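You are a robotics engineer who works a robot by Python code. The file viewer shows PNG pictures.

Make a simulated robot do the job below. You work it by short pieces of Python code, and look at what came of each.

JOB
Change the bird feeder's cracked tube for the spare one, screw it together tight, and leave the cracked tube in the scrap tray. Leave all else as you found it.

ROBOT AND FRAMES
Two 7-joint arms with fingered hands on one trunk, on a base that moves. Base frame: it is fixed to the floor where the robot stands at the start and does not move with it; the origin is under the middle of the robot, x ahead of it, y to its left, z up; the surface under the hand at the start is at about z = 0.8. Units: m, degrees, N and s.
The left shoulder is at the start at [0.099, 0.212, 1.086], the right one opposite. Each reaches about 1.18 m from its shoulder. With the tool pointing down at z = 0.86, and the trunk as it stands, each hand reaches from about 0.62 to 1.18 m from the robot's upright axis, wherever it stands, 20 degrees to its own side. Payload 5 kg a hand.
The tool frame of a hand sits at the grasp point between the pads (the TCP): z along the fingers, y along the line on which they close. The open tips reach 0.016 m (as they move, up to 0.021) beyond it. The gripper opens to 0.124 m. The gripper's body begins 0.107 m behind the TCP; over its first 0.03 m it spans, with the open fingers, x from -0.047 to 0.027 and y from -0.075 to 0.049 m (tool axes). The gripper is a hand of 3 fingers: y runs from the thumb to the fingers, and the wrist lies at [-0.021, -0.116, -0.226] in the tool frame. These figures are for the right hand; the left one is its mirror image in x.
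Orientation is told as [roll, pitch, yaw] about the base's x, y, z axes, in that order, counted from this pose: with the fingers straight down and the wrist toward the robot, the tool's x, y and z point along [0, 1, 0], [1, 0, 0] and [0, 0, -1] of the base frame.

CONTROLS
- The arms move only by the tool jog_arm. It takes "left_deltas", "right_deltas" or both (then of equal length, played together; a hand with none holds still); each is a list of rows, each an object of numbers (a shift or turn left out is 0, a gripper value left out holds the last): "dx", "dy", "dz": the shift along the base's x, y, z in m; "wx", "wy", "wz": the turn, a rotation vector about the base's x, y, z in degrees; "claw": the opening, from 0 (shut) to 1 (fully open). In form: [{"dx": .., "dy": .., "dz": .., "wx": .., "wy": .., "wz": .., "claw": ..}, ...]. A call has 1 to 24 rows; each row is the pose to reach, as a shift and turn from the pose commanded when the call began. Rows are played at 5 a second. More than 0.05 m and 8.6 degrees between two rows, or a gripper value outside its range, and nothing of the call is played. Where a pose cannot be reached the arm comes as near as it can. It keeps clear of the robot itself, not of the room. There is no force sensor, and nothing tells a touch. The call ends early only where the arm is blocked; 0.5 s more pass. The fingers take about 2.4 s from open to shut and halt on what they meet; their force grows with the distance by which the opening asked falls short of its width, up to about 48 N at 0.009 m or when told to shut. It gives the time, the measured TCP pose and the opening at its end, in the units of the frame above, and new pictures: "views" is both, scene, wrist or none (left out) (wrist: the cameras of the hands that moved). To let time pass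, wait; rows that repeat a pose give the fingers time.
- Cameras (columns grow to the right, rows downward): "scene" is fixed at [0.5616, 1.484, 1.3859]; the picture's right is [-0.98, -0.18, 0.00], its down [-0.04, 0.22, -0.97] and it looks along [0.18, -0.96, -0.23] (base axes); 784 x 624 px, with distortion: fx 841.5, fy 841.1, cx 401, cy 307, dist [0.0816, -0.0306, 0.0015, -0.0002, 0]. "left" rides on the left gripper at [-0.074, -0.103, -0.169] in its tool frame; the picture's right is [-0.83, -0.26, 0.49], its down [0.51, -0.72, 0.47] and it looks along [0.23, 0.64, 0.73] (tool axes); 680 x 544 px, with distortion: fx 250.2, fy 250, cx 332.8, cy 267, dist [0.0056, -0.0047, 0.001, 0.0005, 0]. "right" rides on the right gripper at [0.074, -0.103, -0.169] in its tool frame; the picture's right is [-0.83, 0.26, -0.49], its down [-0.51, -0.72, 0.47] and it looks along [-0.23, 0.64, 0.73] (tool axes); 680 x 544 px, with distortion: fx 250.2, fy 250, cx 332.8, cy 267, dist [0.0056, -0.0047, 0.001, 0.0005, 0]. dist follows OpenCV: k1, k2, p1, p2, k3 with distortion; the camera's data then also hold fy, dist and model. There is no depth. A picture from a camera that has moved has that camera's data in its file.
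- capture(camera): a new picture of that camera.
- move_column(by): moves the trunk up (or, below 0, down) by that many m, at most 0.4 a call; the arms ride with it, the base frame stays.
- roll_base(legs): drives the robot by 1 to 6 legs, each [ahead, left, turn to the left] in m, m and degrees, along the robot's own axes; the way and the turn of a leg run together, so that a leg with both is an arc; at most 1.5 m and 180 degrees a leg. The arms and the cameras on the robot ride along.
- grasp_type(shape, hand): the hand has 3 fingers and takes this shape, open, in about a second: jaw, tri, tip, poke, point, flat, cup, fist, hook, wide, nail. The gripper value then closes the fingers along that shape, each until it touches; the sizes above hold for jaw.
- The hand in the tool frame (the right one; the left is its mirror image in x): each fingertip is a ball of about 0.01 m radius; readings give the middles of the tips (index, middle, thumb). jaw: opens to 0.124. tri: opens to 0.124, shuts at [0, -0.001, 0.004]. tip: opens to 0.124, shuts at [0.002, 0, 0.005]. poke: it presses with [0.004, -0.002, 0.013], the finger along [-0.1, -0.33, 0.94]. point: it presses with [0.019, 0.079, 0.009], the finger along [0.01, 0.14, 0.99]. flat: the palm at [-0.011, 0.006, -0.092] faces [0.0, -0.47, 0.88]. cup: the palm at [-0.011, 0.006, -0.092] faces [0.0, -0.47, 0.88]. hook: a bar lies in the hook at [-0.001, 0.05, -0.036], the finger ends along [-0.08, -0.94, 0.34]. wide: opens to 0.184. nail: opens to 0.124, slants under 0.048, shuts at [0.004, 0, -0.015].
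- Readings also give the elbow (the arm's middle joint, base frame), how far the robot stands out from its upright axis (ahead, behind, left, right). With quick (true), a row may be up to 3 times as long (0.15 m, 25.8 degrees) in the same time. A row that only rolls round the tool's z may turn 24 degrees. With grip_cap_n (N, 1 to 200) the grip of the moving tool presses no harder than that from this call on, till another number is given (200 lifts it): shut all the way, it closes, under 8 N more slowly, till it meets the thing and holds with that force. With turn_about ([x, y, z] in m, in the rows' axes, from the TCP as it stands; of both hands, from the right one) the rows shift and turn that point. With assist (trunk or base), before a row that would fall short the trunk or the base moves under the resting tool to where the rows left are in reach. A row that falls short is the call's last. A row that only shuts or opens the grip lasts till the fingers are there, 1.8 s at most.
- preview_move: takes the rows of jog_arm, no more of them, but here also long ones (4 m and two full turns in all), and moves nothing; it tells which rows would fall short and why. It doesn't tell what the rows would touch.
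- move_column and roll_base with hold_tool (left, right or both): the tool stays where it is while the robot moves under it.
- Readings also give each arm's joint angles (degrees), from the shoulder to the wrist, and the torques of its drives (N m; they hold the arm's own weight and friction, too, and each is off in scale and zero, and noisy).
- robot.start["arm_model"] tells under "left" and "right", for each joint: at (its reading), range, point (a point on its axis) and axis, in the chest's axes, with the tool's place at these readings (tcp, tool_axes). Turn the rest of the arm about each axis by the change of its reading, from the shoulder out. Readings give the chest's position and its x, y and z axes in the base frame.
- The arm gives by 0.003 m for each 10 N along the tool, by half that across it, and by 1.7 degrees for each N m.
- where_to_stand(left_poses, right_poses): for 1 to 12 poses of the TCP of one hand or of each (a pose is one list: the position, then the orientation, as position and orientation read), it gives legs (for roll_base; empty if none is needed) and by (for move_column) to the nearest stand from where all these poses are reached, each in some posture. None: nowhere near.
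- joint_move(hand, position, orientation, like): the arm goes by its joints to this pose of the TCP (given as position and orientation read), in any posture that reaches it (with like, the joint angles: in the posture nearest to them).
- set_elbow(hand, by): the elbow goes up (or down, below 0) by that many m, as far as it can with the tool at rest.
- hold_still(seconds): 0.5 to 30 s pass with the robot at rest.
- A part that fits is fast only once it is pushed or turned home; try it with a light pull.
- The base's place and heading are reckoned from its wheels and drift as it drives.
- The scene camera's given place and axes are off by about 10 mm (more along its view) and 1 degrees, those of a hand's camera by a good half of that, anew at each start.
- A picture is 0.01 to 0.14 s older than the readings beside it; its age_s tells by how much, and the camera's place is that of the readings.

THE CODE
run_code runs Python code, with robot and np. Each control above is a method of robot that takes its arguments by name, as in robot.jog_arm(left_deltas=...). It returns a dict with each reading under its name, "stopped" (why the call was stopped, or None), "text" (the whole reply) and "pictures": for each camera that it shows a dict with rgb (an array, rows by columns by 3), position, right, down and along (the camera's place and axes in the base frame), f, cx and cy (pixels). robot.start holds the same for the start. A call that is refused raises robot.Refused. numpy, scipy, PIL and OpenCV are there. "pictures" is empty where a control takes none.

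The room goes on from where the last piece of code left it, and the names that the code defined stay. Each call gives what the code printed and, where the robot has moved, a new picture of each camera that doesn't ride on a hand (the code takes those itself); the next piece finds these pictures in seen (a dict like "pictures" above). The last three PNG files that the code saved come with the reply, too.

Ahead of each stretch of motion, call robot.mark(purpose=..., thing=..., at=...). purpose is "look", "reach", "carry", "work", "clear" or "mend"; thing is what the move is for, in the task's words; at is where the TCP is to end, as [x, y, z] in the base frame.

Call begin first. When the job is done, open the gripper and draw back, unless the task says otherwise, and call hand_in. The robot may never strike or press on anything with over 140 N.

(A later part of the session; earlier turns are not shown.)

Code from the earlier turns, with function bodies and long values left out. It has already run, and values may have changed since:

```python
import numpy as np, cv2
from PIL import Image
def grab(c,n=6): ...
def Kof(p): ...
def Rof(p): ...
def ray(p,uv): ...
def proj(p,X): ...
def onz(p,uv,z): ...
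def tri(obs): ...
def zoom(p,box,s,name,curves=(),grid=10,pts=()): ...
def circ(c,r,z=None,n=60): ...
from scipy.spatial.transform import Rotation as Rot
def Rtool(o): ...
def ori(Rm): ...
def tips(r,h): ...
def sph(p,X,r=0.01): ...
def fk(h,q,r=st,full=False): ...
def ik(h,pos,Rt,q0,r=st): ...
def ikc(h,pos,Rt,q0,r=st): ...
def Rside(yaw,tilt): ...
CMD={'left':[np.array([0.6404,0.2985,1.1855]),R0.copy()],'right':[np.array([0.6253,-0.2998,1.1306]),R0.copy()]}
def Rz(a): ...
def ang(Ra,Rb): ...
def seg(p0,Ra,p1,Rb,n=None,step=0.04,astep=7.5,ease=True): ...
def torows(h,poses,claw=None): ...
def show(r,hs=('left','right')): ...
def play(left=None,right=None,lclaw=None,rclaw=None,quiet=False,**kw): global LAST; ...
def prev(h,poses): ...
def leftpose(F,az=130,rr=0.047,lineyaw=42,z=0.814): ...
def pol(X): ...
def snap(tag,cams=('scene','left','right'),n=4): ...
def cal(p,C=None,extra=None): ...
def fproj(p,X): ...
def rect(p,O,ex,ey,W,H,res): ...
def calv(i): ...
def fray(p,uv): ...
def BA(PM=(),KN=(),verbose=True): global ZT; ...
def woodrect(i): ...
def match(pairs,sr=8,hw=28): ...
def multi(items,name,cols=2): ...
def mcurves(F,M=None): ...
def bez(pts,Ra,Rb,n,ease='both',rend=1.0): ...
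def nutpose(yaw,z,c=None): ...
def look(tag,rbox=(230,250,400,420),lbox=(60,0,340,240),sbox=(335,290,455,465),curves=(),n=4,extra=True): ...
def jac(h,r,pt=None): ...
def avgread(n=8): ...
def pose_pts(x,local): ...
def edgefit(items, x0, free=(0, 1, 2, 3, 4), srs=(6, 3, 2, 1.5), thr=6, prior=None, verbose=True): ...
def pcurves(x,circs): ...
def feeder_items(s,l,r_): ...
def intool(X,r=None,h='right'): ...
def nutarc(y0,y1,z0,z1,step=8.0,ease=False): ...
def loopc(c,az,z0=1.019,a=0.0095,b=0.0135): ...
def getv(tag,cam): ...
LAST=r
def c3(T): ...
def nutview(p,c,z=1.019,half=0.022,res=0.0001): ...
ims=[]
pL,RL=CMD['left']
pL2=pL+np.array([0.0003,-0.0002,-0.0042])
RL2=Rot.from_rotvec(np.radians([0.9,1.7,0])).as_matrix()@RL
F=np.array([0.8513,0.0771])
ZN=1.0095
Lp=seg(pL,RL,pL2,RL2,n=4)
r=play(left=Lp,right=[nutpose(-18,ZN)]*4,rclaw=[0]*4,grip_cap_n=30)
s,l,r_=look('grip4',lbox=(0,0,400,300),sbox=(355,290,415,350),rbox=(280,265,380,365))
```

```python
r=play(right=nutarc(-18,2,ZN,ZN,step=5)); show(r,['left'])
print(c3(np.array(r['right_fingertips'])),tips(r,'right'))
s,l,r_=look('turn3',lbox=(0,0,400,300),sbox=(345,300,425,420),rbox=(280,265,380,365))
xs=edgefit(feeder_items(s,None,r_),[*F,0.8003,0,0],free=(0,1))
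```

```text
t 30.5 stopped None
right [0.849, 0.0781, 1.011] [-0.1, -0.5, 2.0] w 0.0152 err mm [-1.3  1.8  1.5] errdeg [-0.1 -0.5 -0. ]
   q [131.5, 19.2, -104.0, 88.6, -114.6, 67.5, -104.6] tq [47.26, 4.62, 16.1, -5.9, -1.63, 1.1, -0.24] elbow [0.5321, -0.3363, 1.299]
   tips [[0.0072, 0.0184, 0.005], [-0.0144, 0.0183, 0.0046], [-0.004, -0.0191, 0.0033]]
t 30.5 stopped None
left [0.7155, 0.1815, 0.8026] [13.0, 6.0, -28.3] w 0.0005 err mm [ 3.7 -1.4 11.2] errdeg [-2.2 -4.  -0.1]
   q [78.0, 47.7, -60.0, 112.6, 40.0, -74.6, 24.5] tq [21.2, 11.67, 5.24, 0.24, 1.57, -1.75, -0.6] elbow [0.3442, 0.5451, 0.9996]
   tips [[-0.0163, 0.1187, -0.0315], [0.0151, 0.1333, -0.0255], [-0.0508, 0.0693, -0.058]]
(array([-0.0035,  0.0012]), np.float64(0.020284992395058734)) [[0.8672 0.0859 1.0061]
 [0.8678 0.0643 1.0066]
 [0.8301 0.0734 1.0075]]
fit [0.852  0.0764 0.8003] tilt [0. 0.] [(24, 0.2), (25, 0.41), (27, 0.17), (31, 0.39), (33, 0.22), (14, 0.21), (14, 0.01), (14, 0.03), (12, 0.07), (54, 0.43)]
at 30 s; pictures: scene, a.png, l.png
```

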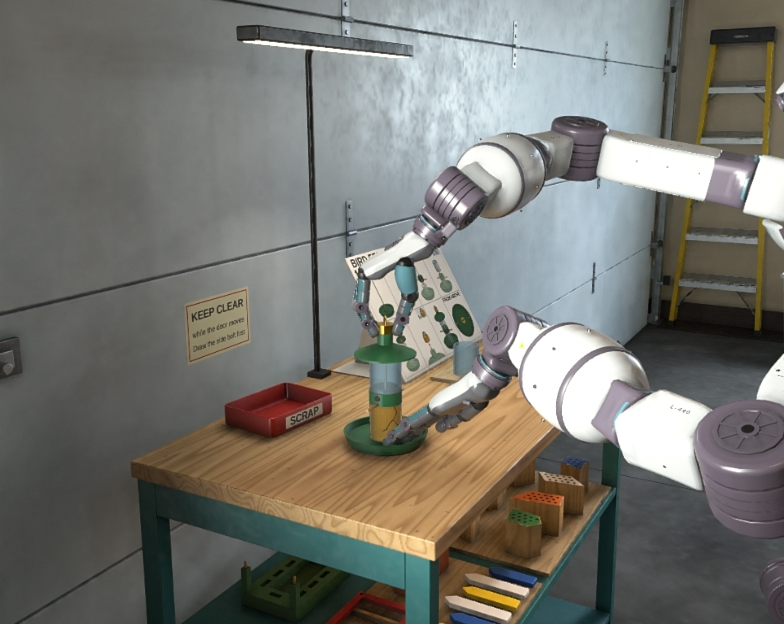

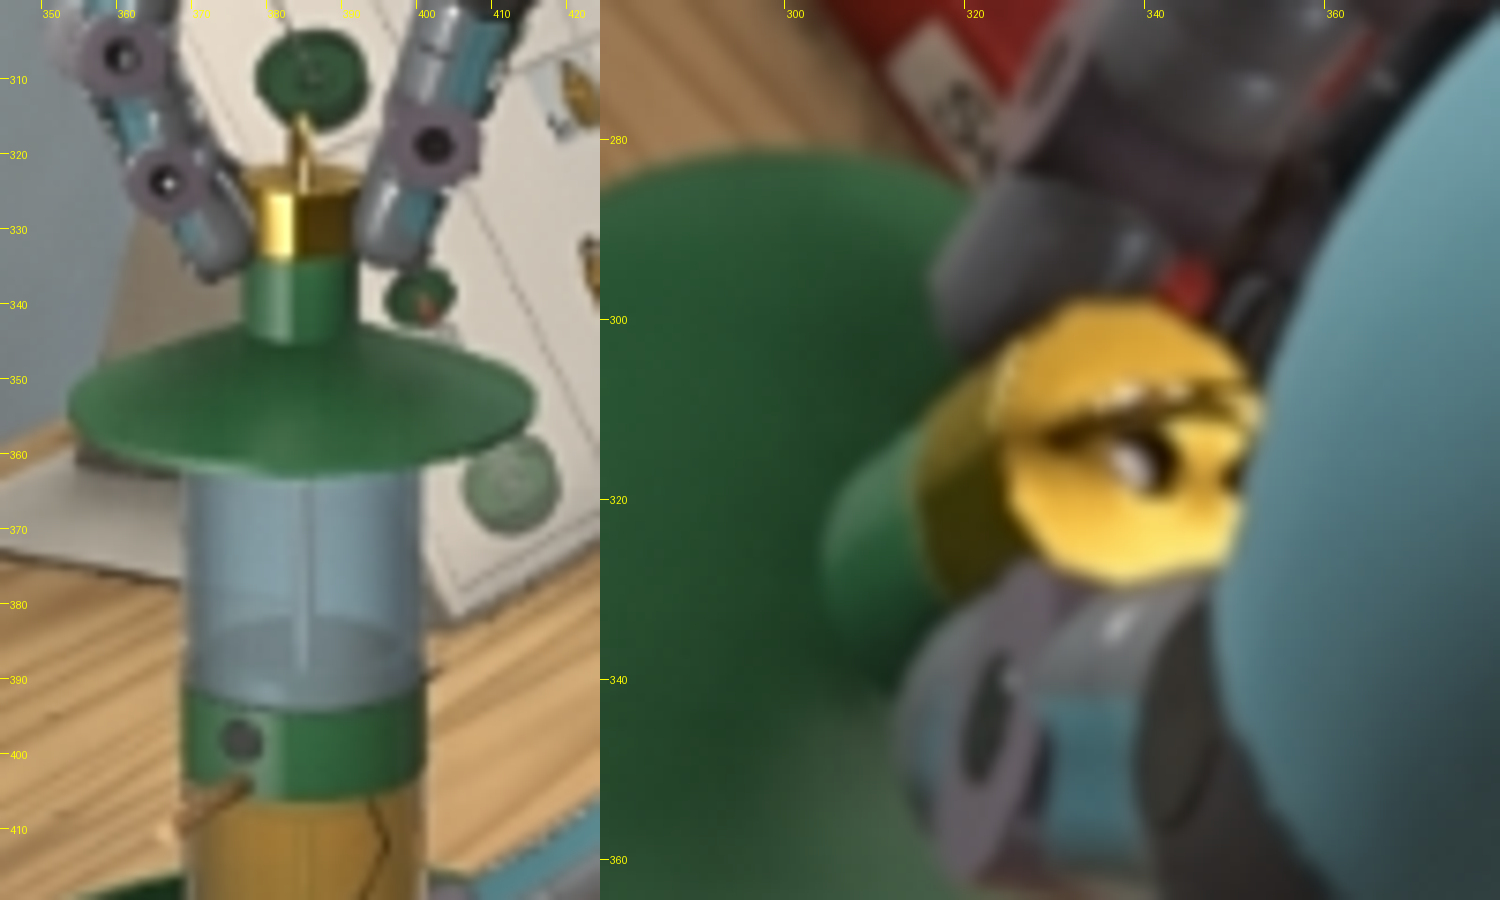

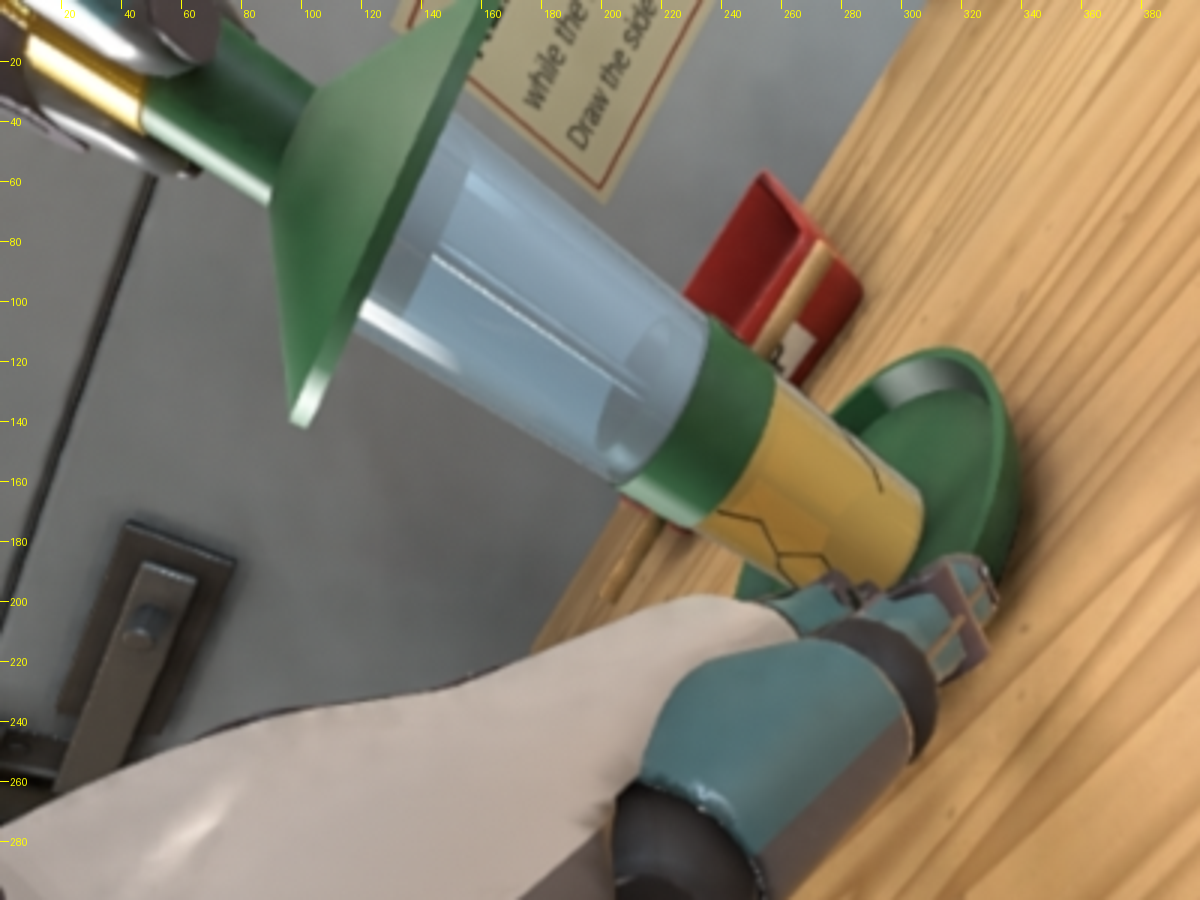

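```python
print(onz(r_,(338.8,315.3),1.019),intool(onz(r_,(338.8,315.3),1.019)))
F=np.array([0.8516,0.0765]); NO=np.array([0.001,0.001,0])
r=play(right=nutarc(2,44,ZN,ZN+0.0003,step=7),rclaw=0,grip_cap_n=10)
print(c3(np.array(r['right_fingertips'])),tips(r,'right'))
s,l,r_=look('turn4',lbox=(0,0,400,300),sbox=(345,300,425,420),rbox=(280,265,380,365))
xs=edgefit(feeder_items(s,None,r_),[*F,0.8003,0,0],free=(0,1))
```

```text
[0.8516 0.0773 1.019 ] [-0.0009  0.0026 -0.008 ]
t 32.2 stopped None
right [0.8504, 0.0761, 1.0113] [-0.1, -0.4, 44.0] w 0.0186 err mm [-1.2  1.   1.5] errdeg [ 0.2 -0.4 -0. ]
   q [126.9, 24.6, -98.2, 84.2, -94.4, 49.9, -160.6] tq [47.41, 1.93, 18.69, -4.42, -0.8, -1.3, -0.14] elbow [0.524, -0.3787, 1.263]
   tips [[0.0087, 0.0201, 0.0051], [-0.016, 0.0174, 0.0049], [-0.0013, -0.0193, 0.0029]]
(array([-0.0018,  0.0018]), np.float64(0.02110092848808457)) [[0.8588 0.0963 1.0063]
 [0.8741 0.0767 1.0065]
 [0.8374 0.0618 1.0083]]
fit [0.8519 0.0777 0.8003] tilt [0. 0.] [(24, 0.15), (25, 0.16), (25, 0.4), (29, 0.68), (34, 0.15), (14, 0.24), (14, 0.01), (14, 0.08), (12, 0.19), (61, 0.3)]
at 32 s; pictures: scene, a.png, l.png
```

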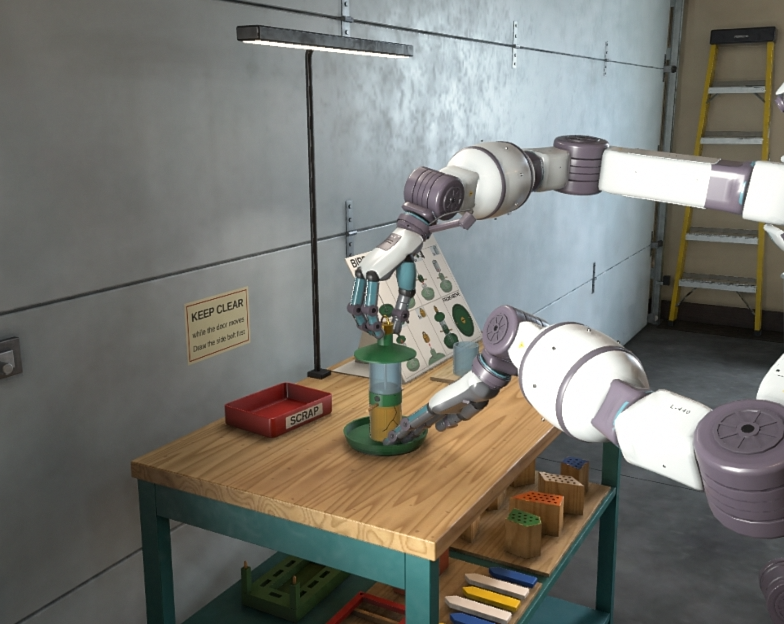

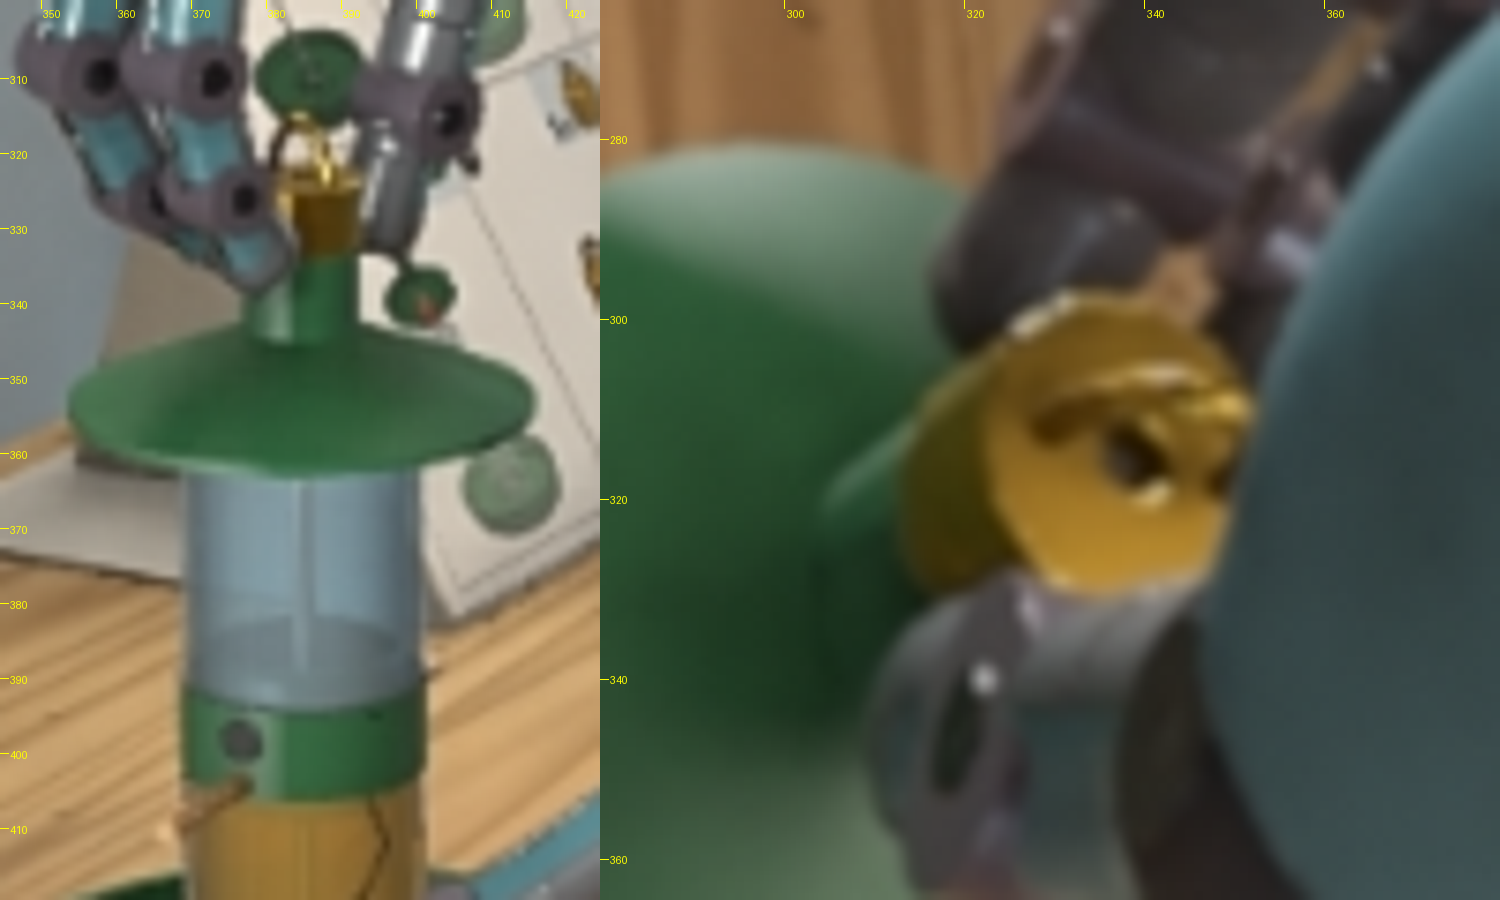

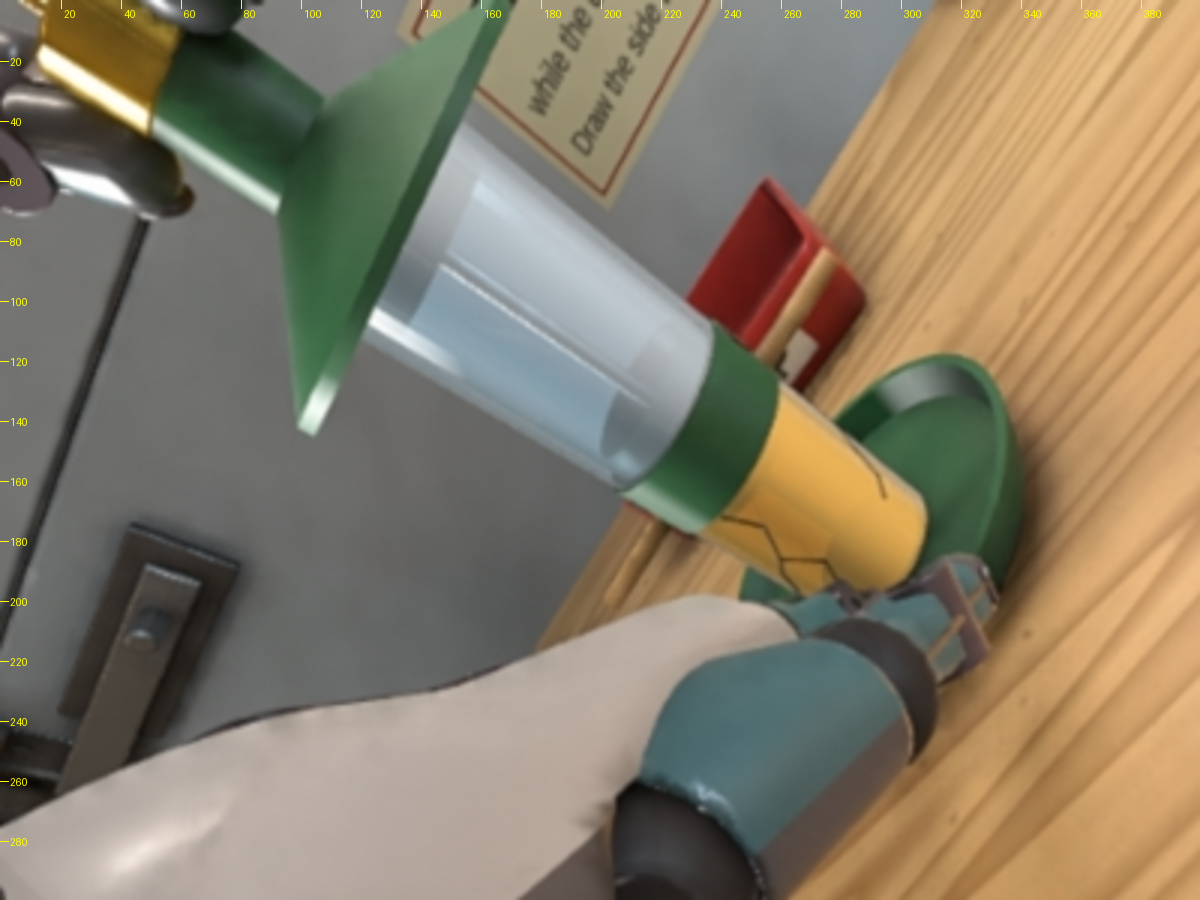

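```python
CMD['right'][0]=CMD['right'][0]+np.array([-0.0011,0.0008,0.0011])   # measured offset of the commanded pose
F=np.array([0.8517,0.0772]); NO=np.array([0.0005,0.0012,0])
def ease_list(a,b,n,k=0.35):
    t=np.arange(1,n+1)/n; t=(1-k)*t+k*t*t*(3-2*t); return a+(b-a)*t
def stroke(ya,yb,zb,dz,nb=9,nt=12,cap=10,op=0.38):
    # open at the present yaw, swing back to ya, shut, turn to yb
    cur=tuple(CMD['right']); y0=ori(cur[1])[2]; z0=cur[0][2]
    P=[cur]; C=[0.31]
    for y,z in zip(ease_list(y0,ya,nb),ease_list(z0,zb,nb)): P.append(nutpose(y,z)); C.append(op)
    C[-1]=0.32
    P.append(P[-1]); C.append(0.0)
    for y,z in zip(ease_list(ya,yb,nt),ease_list(zb,zb+dz,nt)): P.append(nutpose(y,z)); C.append(0.0)
    return play(right=P,rclaw=C,grip_cap_n=cap)
robot.mark(purpose='work',thing='cap nut of the bird feeder, unscrew it',at=[float(x) for x in nutpose(44,1.012)[0]])
try:
    r=stroke(-76,44,1.0115,0.0008)
except robot.Refused as e: print('refused',e)
def after(tag):
    global s,l,r_,xs
    print(c3(np.array(LAST['right_fingertips'])),tips(LAST,'right')[:,2])
    s,l,r_=look(tag,lbox=(0,0,200,150),sbox=(345,300,425,420),rbox=(280,265,380,365))
    xs=edgefit(feeder_items(s,None,r_),[*F,0.8003,0,0],free=(0,1))
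after('turn5')
```

```text
t 39.6 stopped None
right [0.8525, 0.075, 1.0126] [-0.2, -0.2, 44.1] w 0.0192 err mm [ 1.3 -1.   0.3] errdeg [-0.  -0.3  0.1]
   q [127.4, 24.4, -99.4, 83.8, -93.4, 49.2, -160.9] tq [48.88, -0.49, 20.52, -3.43, -0.41, -1.68, 0.04] elbow [0.524, -0.3801, 1.2689]
   tips [[0.0079, 0.0204, 0.0049], [-0.0151, 0.0164, 0.0034], [-0.0001, -0.0226, 0.0036]]
(array([-0.0003, -0.0003]), np.float64(0.022291326981940224)) [1.0077 1.0093 1.0089]
fit [0.8517 0.0769 0.8003] tilt [0. 0.] [(24, 0.15), (24, 0.25), (24, 0.25), (30, 0.57), (34, 0.13), (14, 0.05), (14, 0.18), (14, 0.07), (9, 0.25), (58, 0.29)]
at 40 s; pictures: scene, a.png, l.png
```

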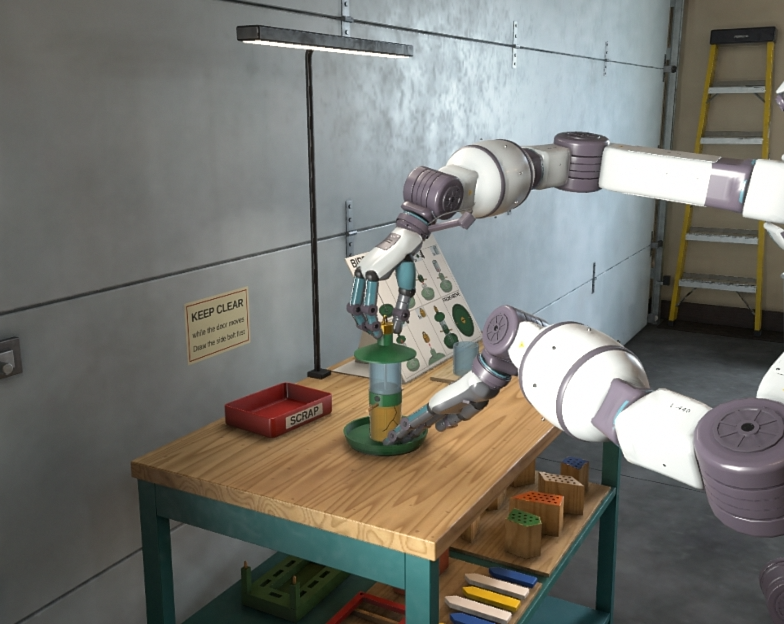

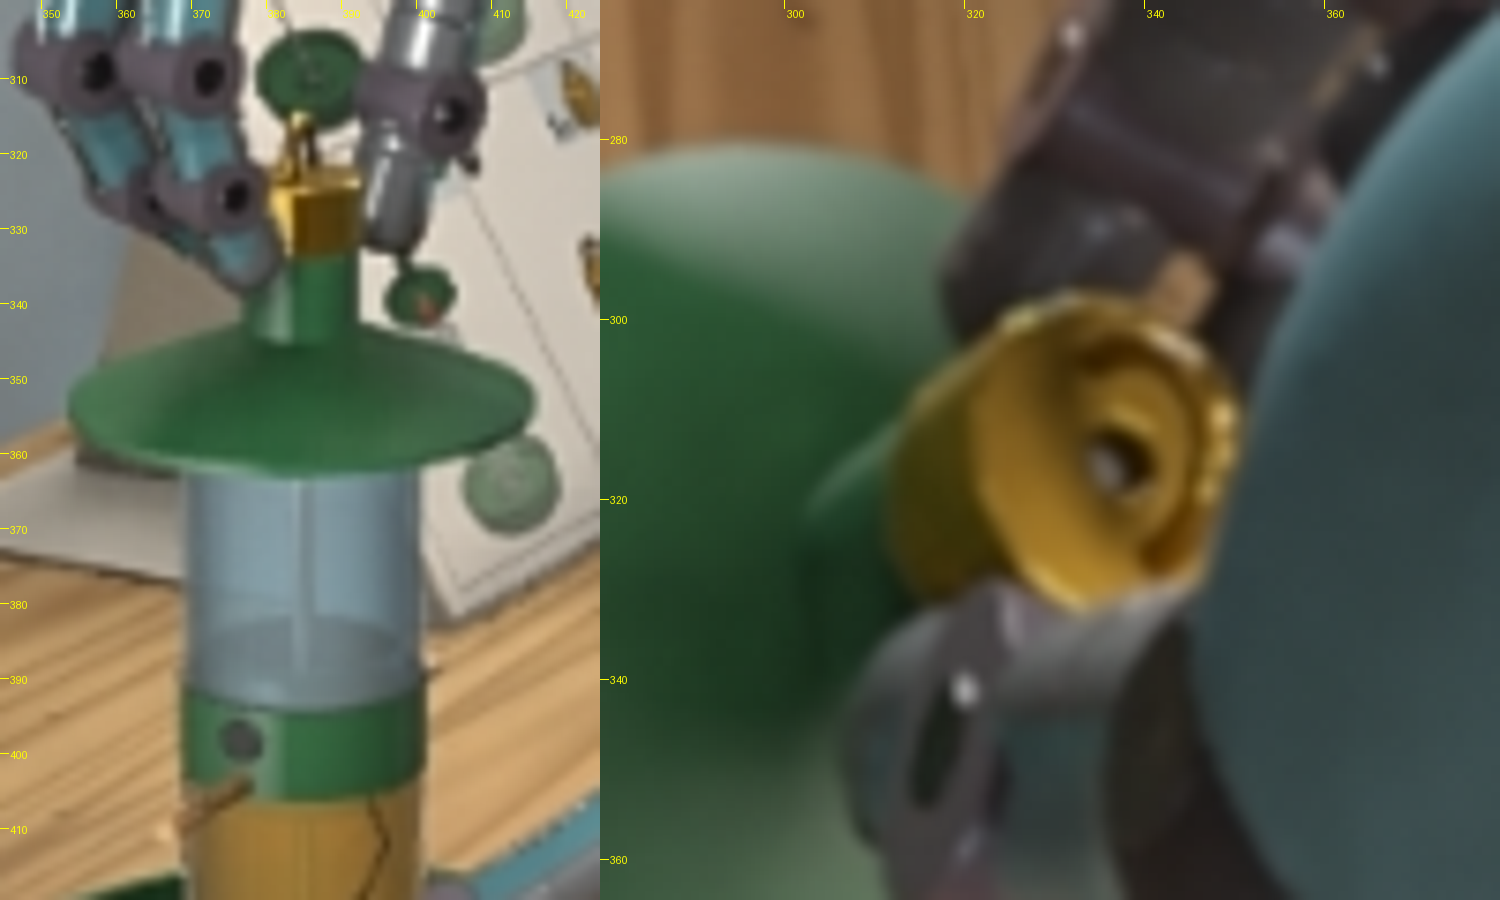

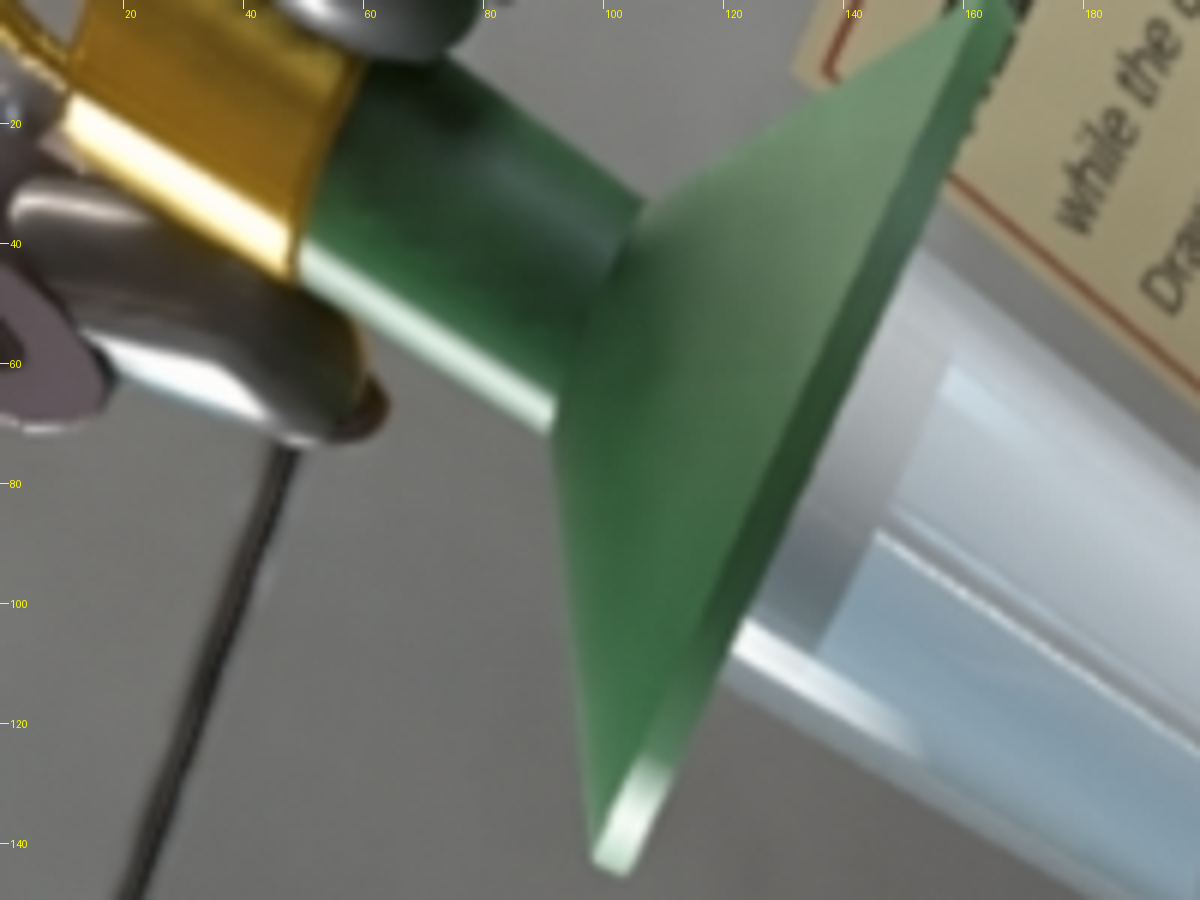

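```python
r=stroke(-76,44,1.0118,0.003)
after('turn6')
def gapview(tags,name='b.png'):
    multi([(getv(t,'left'),(0,0,110,85),5) for t in tags],name,cols=3)
gapview(['turn3','turn5','turn6'])
```

```text
t 46.8 stopped None
right [0.8517, 0.0747, 1.0136] [-0.3, -0.3, 44.2] w 0.0223 err mm [ 0.5 -1.3 -1.2] errdeg [-0.  -0.4  0.2]
   q [128.6, 24.4, -100.7, 84.0, -92.5, 48.4, -161.0] tq [50.4, 1.03, 21.37, -5.14, -0.67, -1.99, 0.0] elbow [0.5204, -0.3737, 1.2764]
   tips [[0.0089, 0.0219, 0.0041], [-0.0151, 0.0164, 0.0034], [0.0012, -0.0221, 0.0037]]
(array([0.0012, 0.0006]), np.float64(0.022681623066499186)) [1.0096 1.0104 1.0098]
fit [0.8519 0.0763 0.8003] tilt [0. 0.] [(23, 0.23), (25, 0.38), (26, 0.22), (31, 0.5), (34, 0.18), (14, 0.07), (14, 0.26), (14, 0.07), (9, 0.28), (61, 0.42)]
at 47 s; pictures: scene, a.png, l.png, b.png
```

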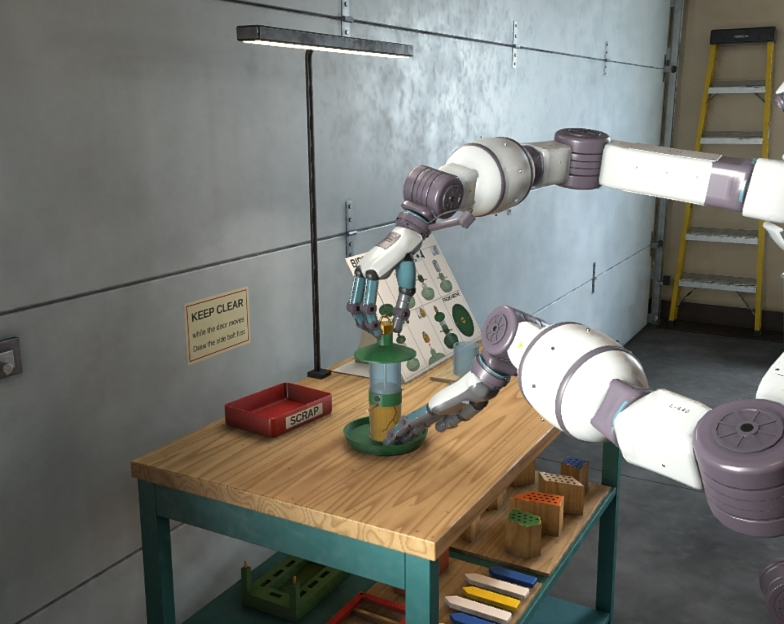

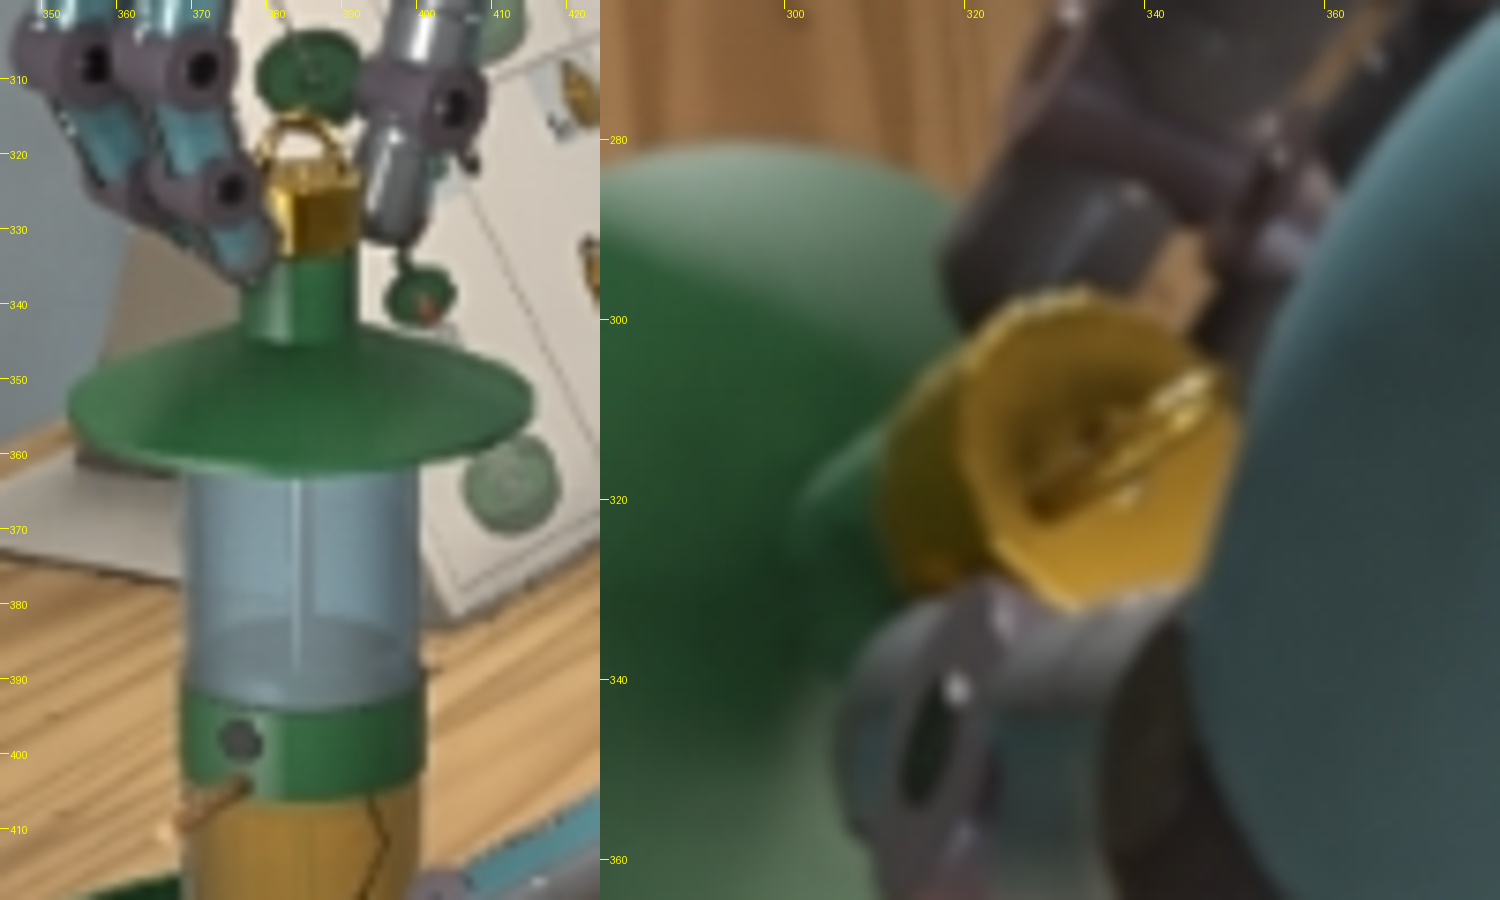

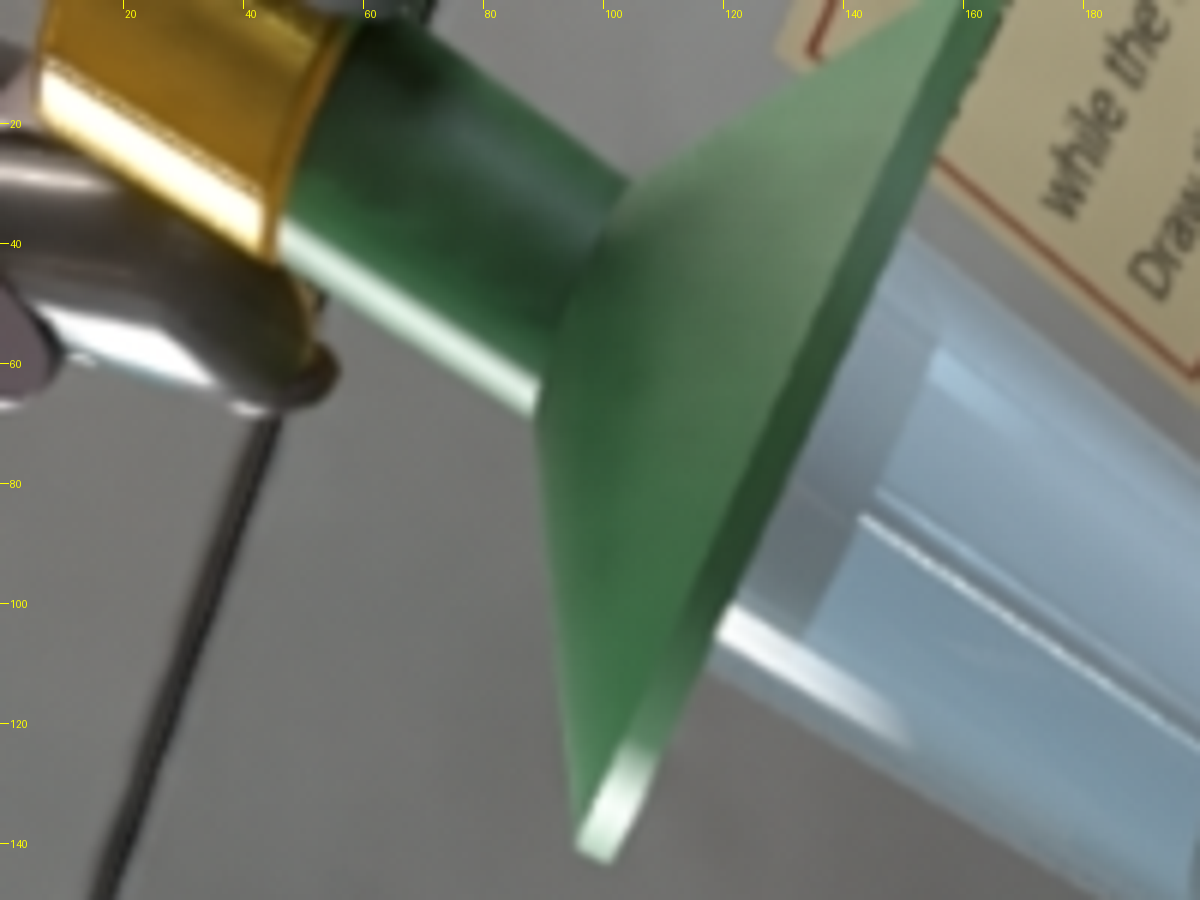

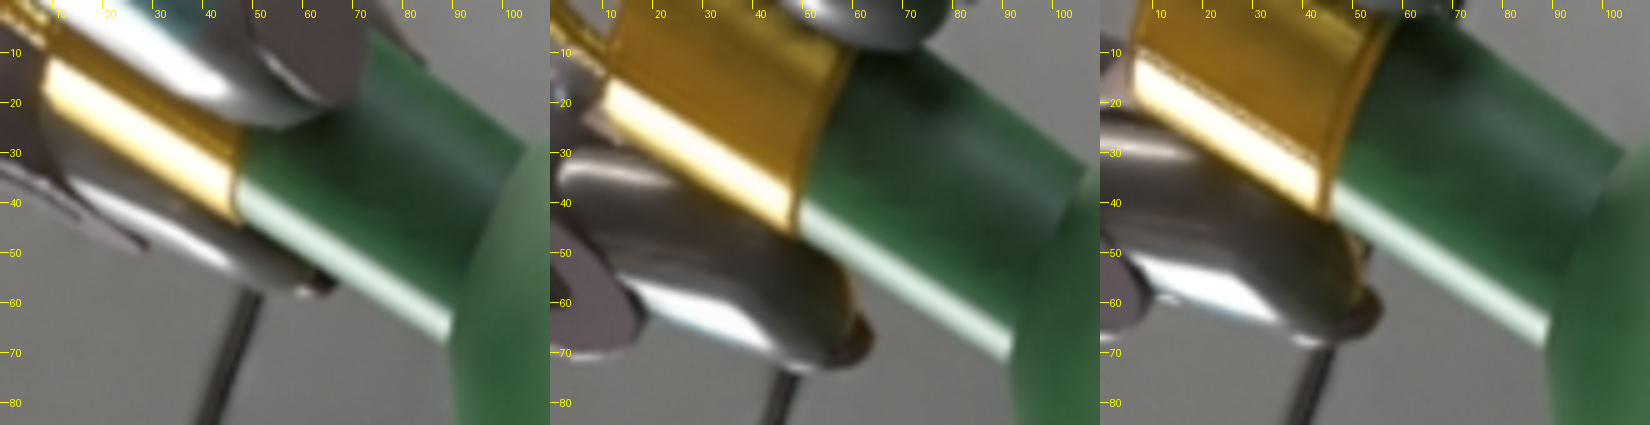

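```python
r=stroke(-76,44,1.012,0.0035)
after('turn7')
gapview(['turn5','turn6','turn7'])
```

```text
t 54.4 stopped None
right [0.8517, 0.0743, 1.0134] [-0.1, 0.0, 44.1] w 0.0227 err mm [ 0.5 -1.7 -2.1] errdeg [-0.1 -0.1  0.1]
   q [129.2, 24.3, -100.9, 83.8, -91.7, 48.6, -161.1] tq [51.97, -0.54, 22.69, -4.02, -0.38, -2.09, 0.05] elbow [0.5211, -0.3738, 1.2756]
   tips [[0.0088, 0.0232, 0.0039], [-0.0147, 0.0171, 0.005], [0.0007, -0.0207, 0.0034]]
(array([0.0018, 0.0018]), np.float64(0.022519103308551936)) [1.0095 1.0084 1.01  ]
fit [0.8521 0.0764 0.8003] tilt [0. 0.] [(23, 0.23), (25, 0.29), (26, 0.23), (32, 0.56), (32, 0.16), (14, 0.21), (14, 0.2), (14, 0.06), (10, 0.2), (63, 0.3)]
at 54 s; pictures: scene, a.png, l.png, b.png
```

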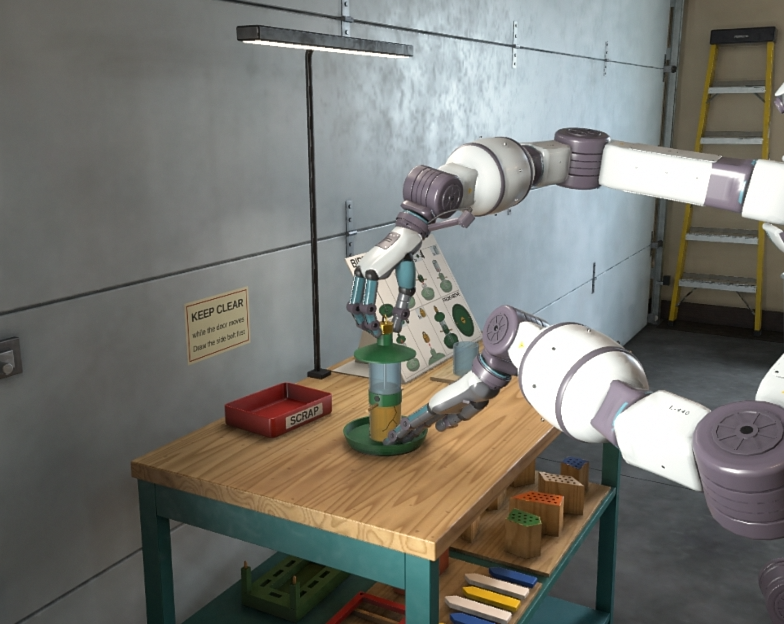

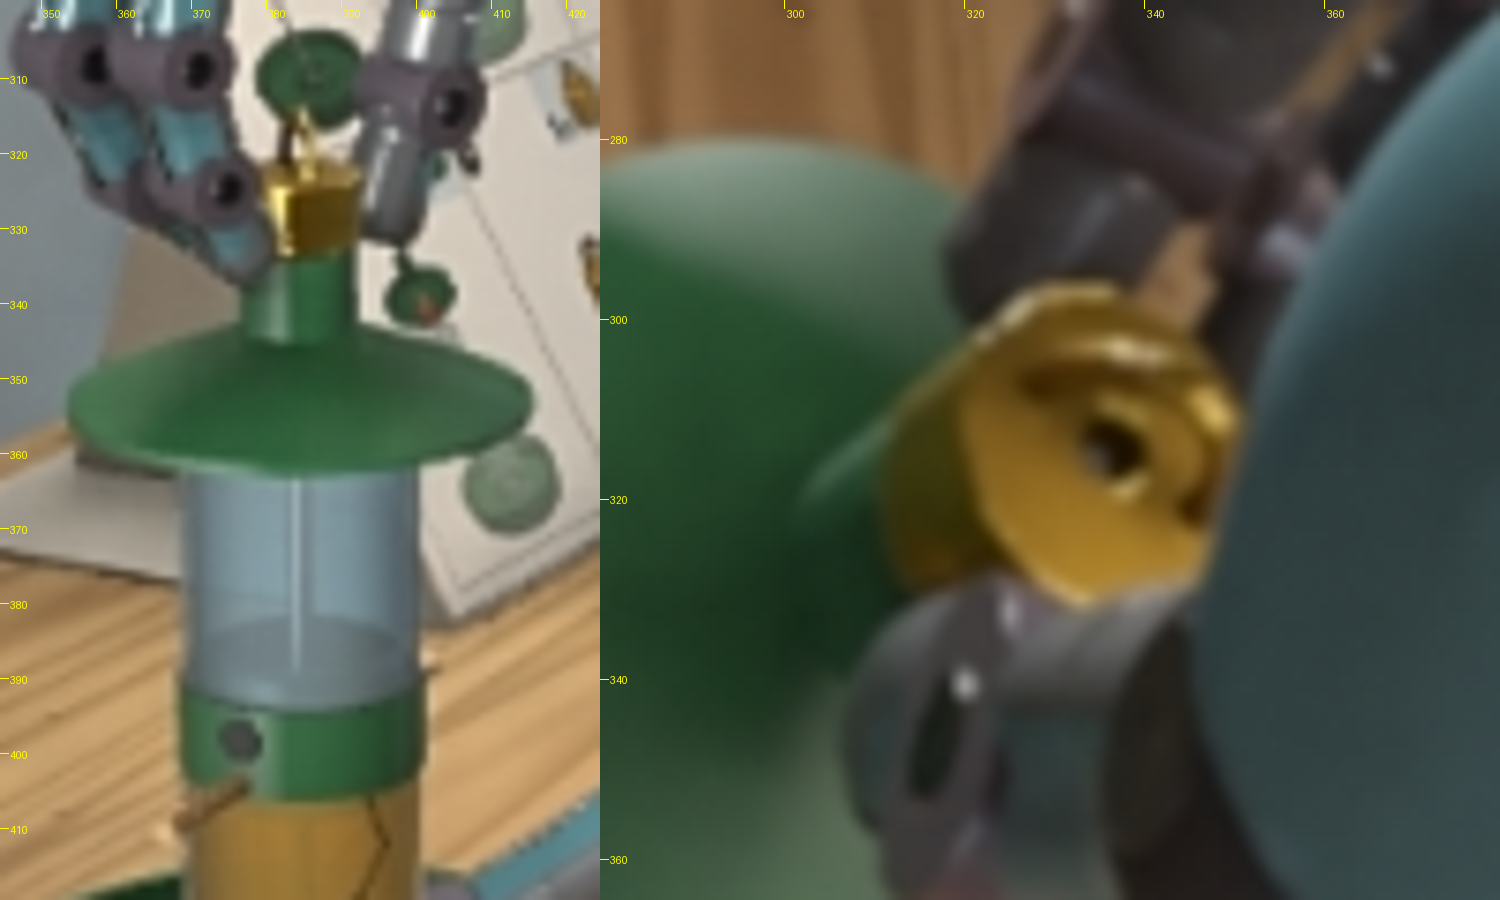

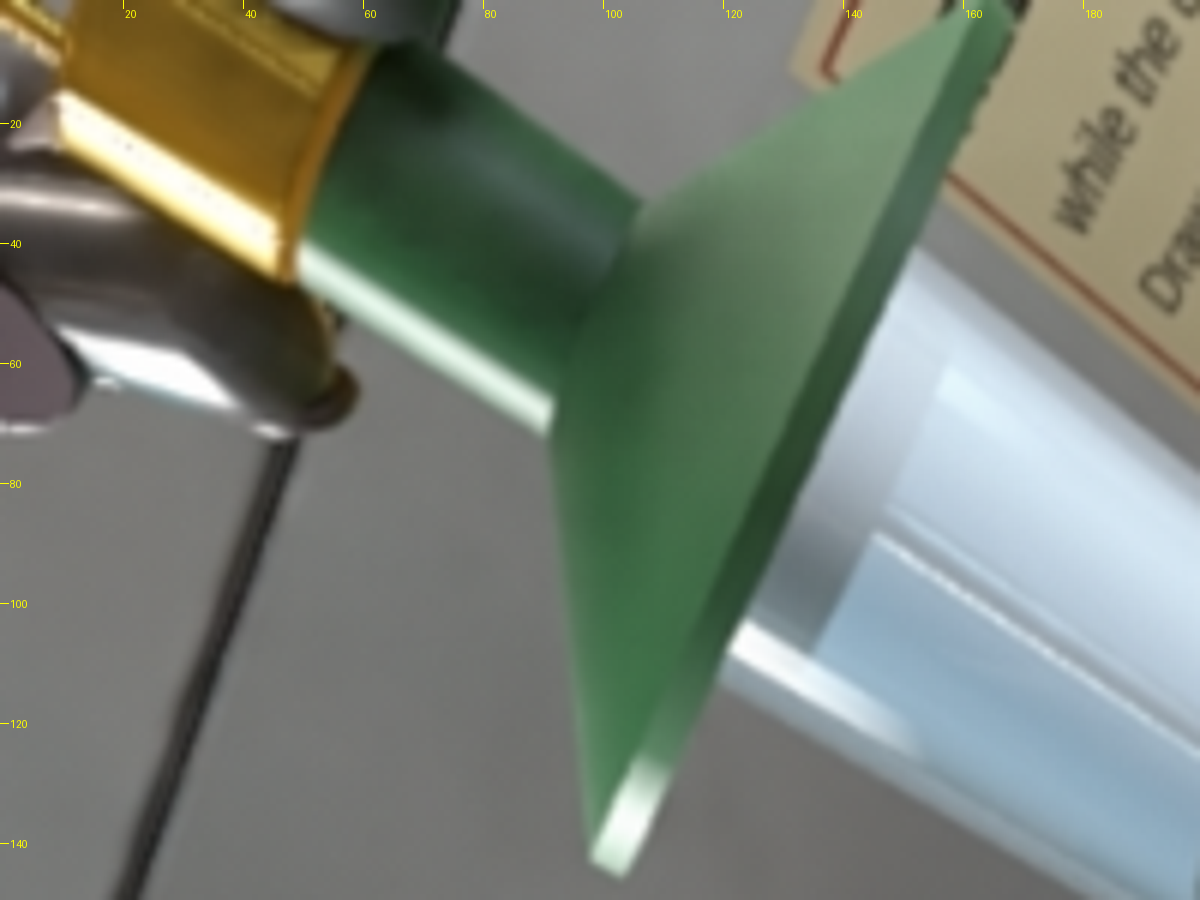

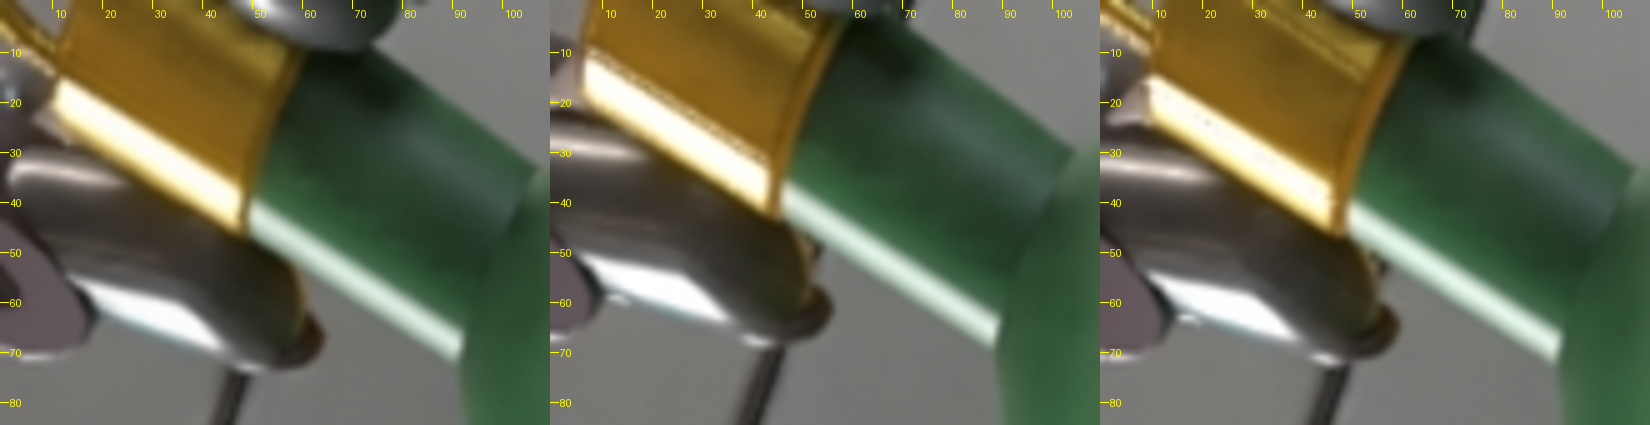

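```python
F=np.array([0.8519,0.0770])
r=stroke(-90,45,1.0125,0.004)
after('turn8')
gapview(['turn6','turn7','turn8'])
```

```text
t 62.4 stopped None
right [0.8518, 0.0755, 1.0159] [-0.1, 0.1, 44.9] w 0.0205 err mm [ 0.4 -0.3 -0.6] errdeg [-0.1  0.  -0.1]
   q [127.6, 24.4, -98.6, 83.4, -92.4, 50.0, -162.5] tq [52.51, 0.68, 22.01, -2.97, -0.26, -1.7, 0.1] elbow [0.5253, -0.3779, 1.2673]
   tips [[0.0087, 0.0213, 0.0053], [-0.0157, 0.0176, 0.0041], [-0.0001, -0.022, 0.0035]]
(array([-0.0007,  0.0007]), np.float64(0.022662700893765497)) [1.0105 1.0118 1.0124]
fit [0.8522 0.0766 0.8003] tilt [0. 0.] [(23, 0.18), (25, 0.31), (26, 0.24), (32, 0.55), (32, 0.15), (14, 0.26), (14, 0.28), (14, 0.14), (11, 0.12), (65, 0.43)]
at 62 s; pictures: scene, a.png, l.png, b.png
```

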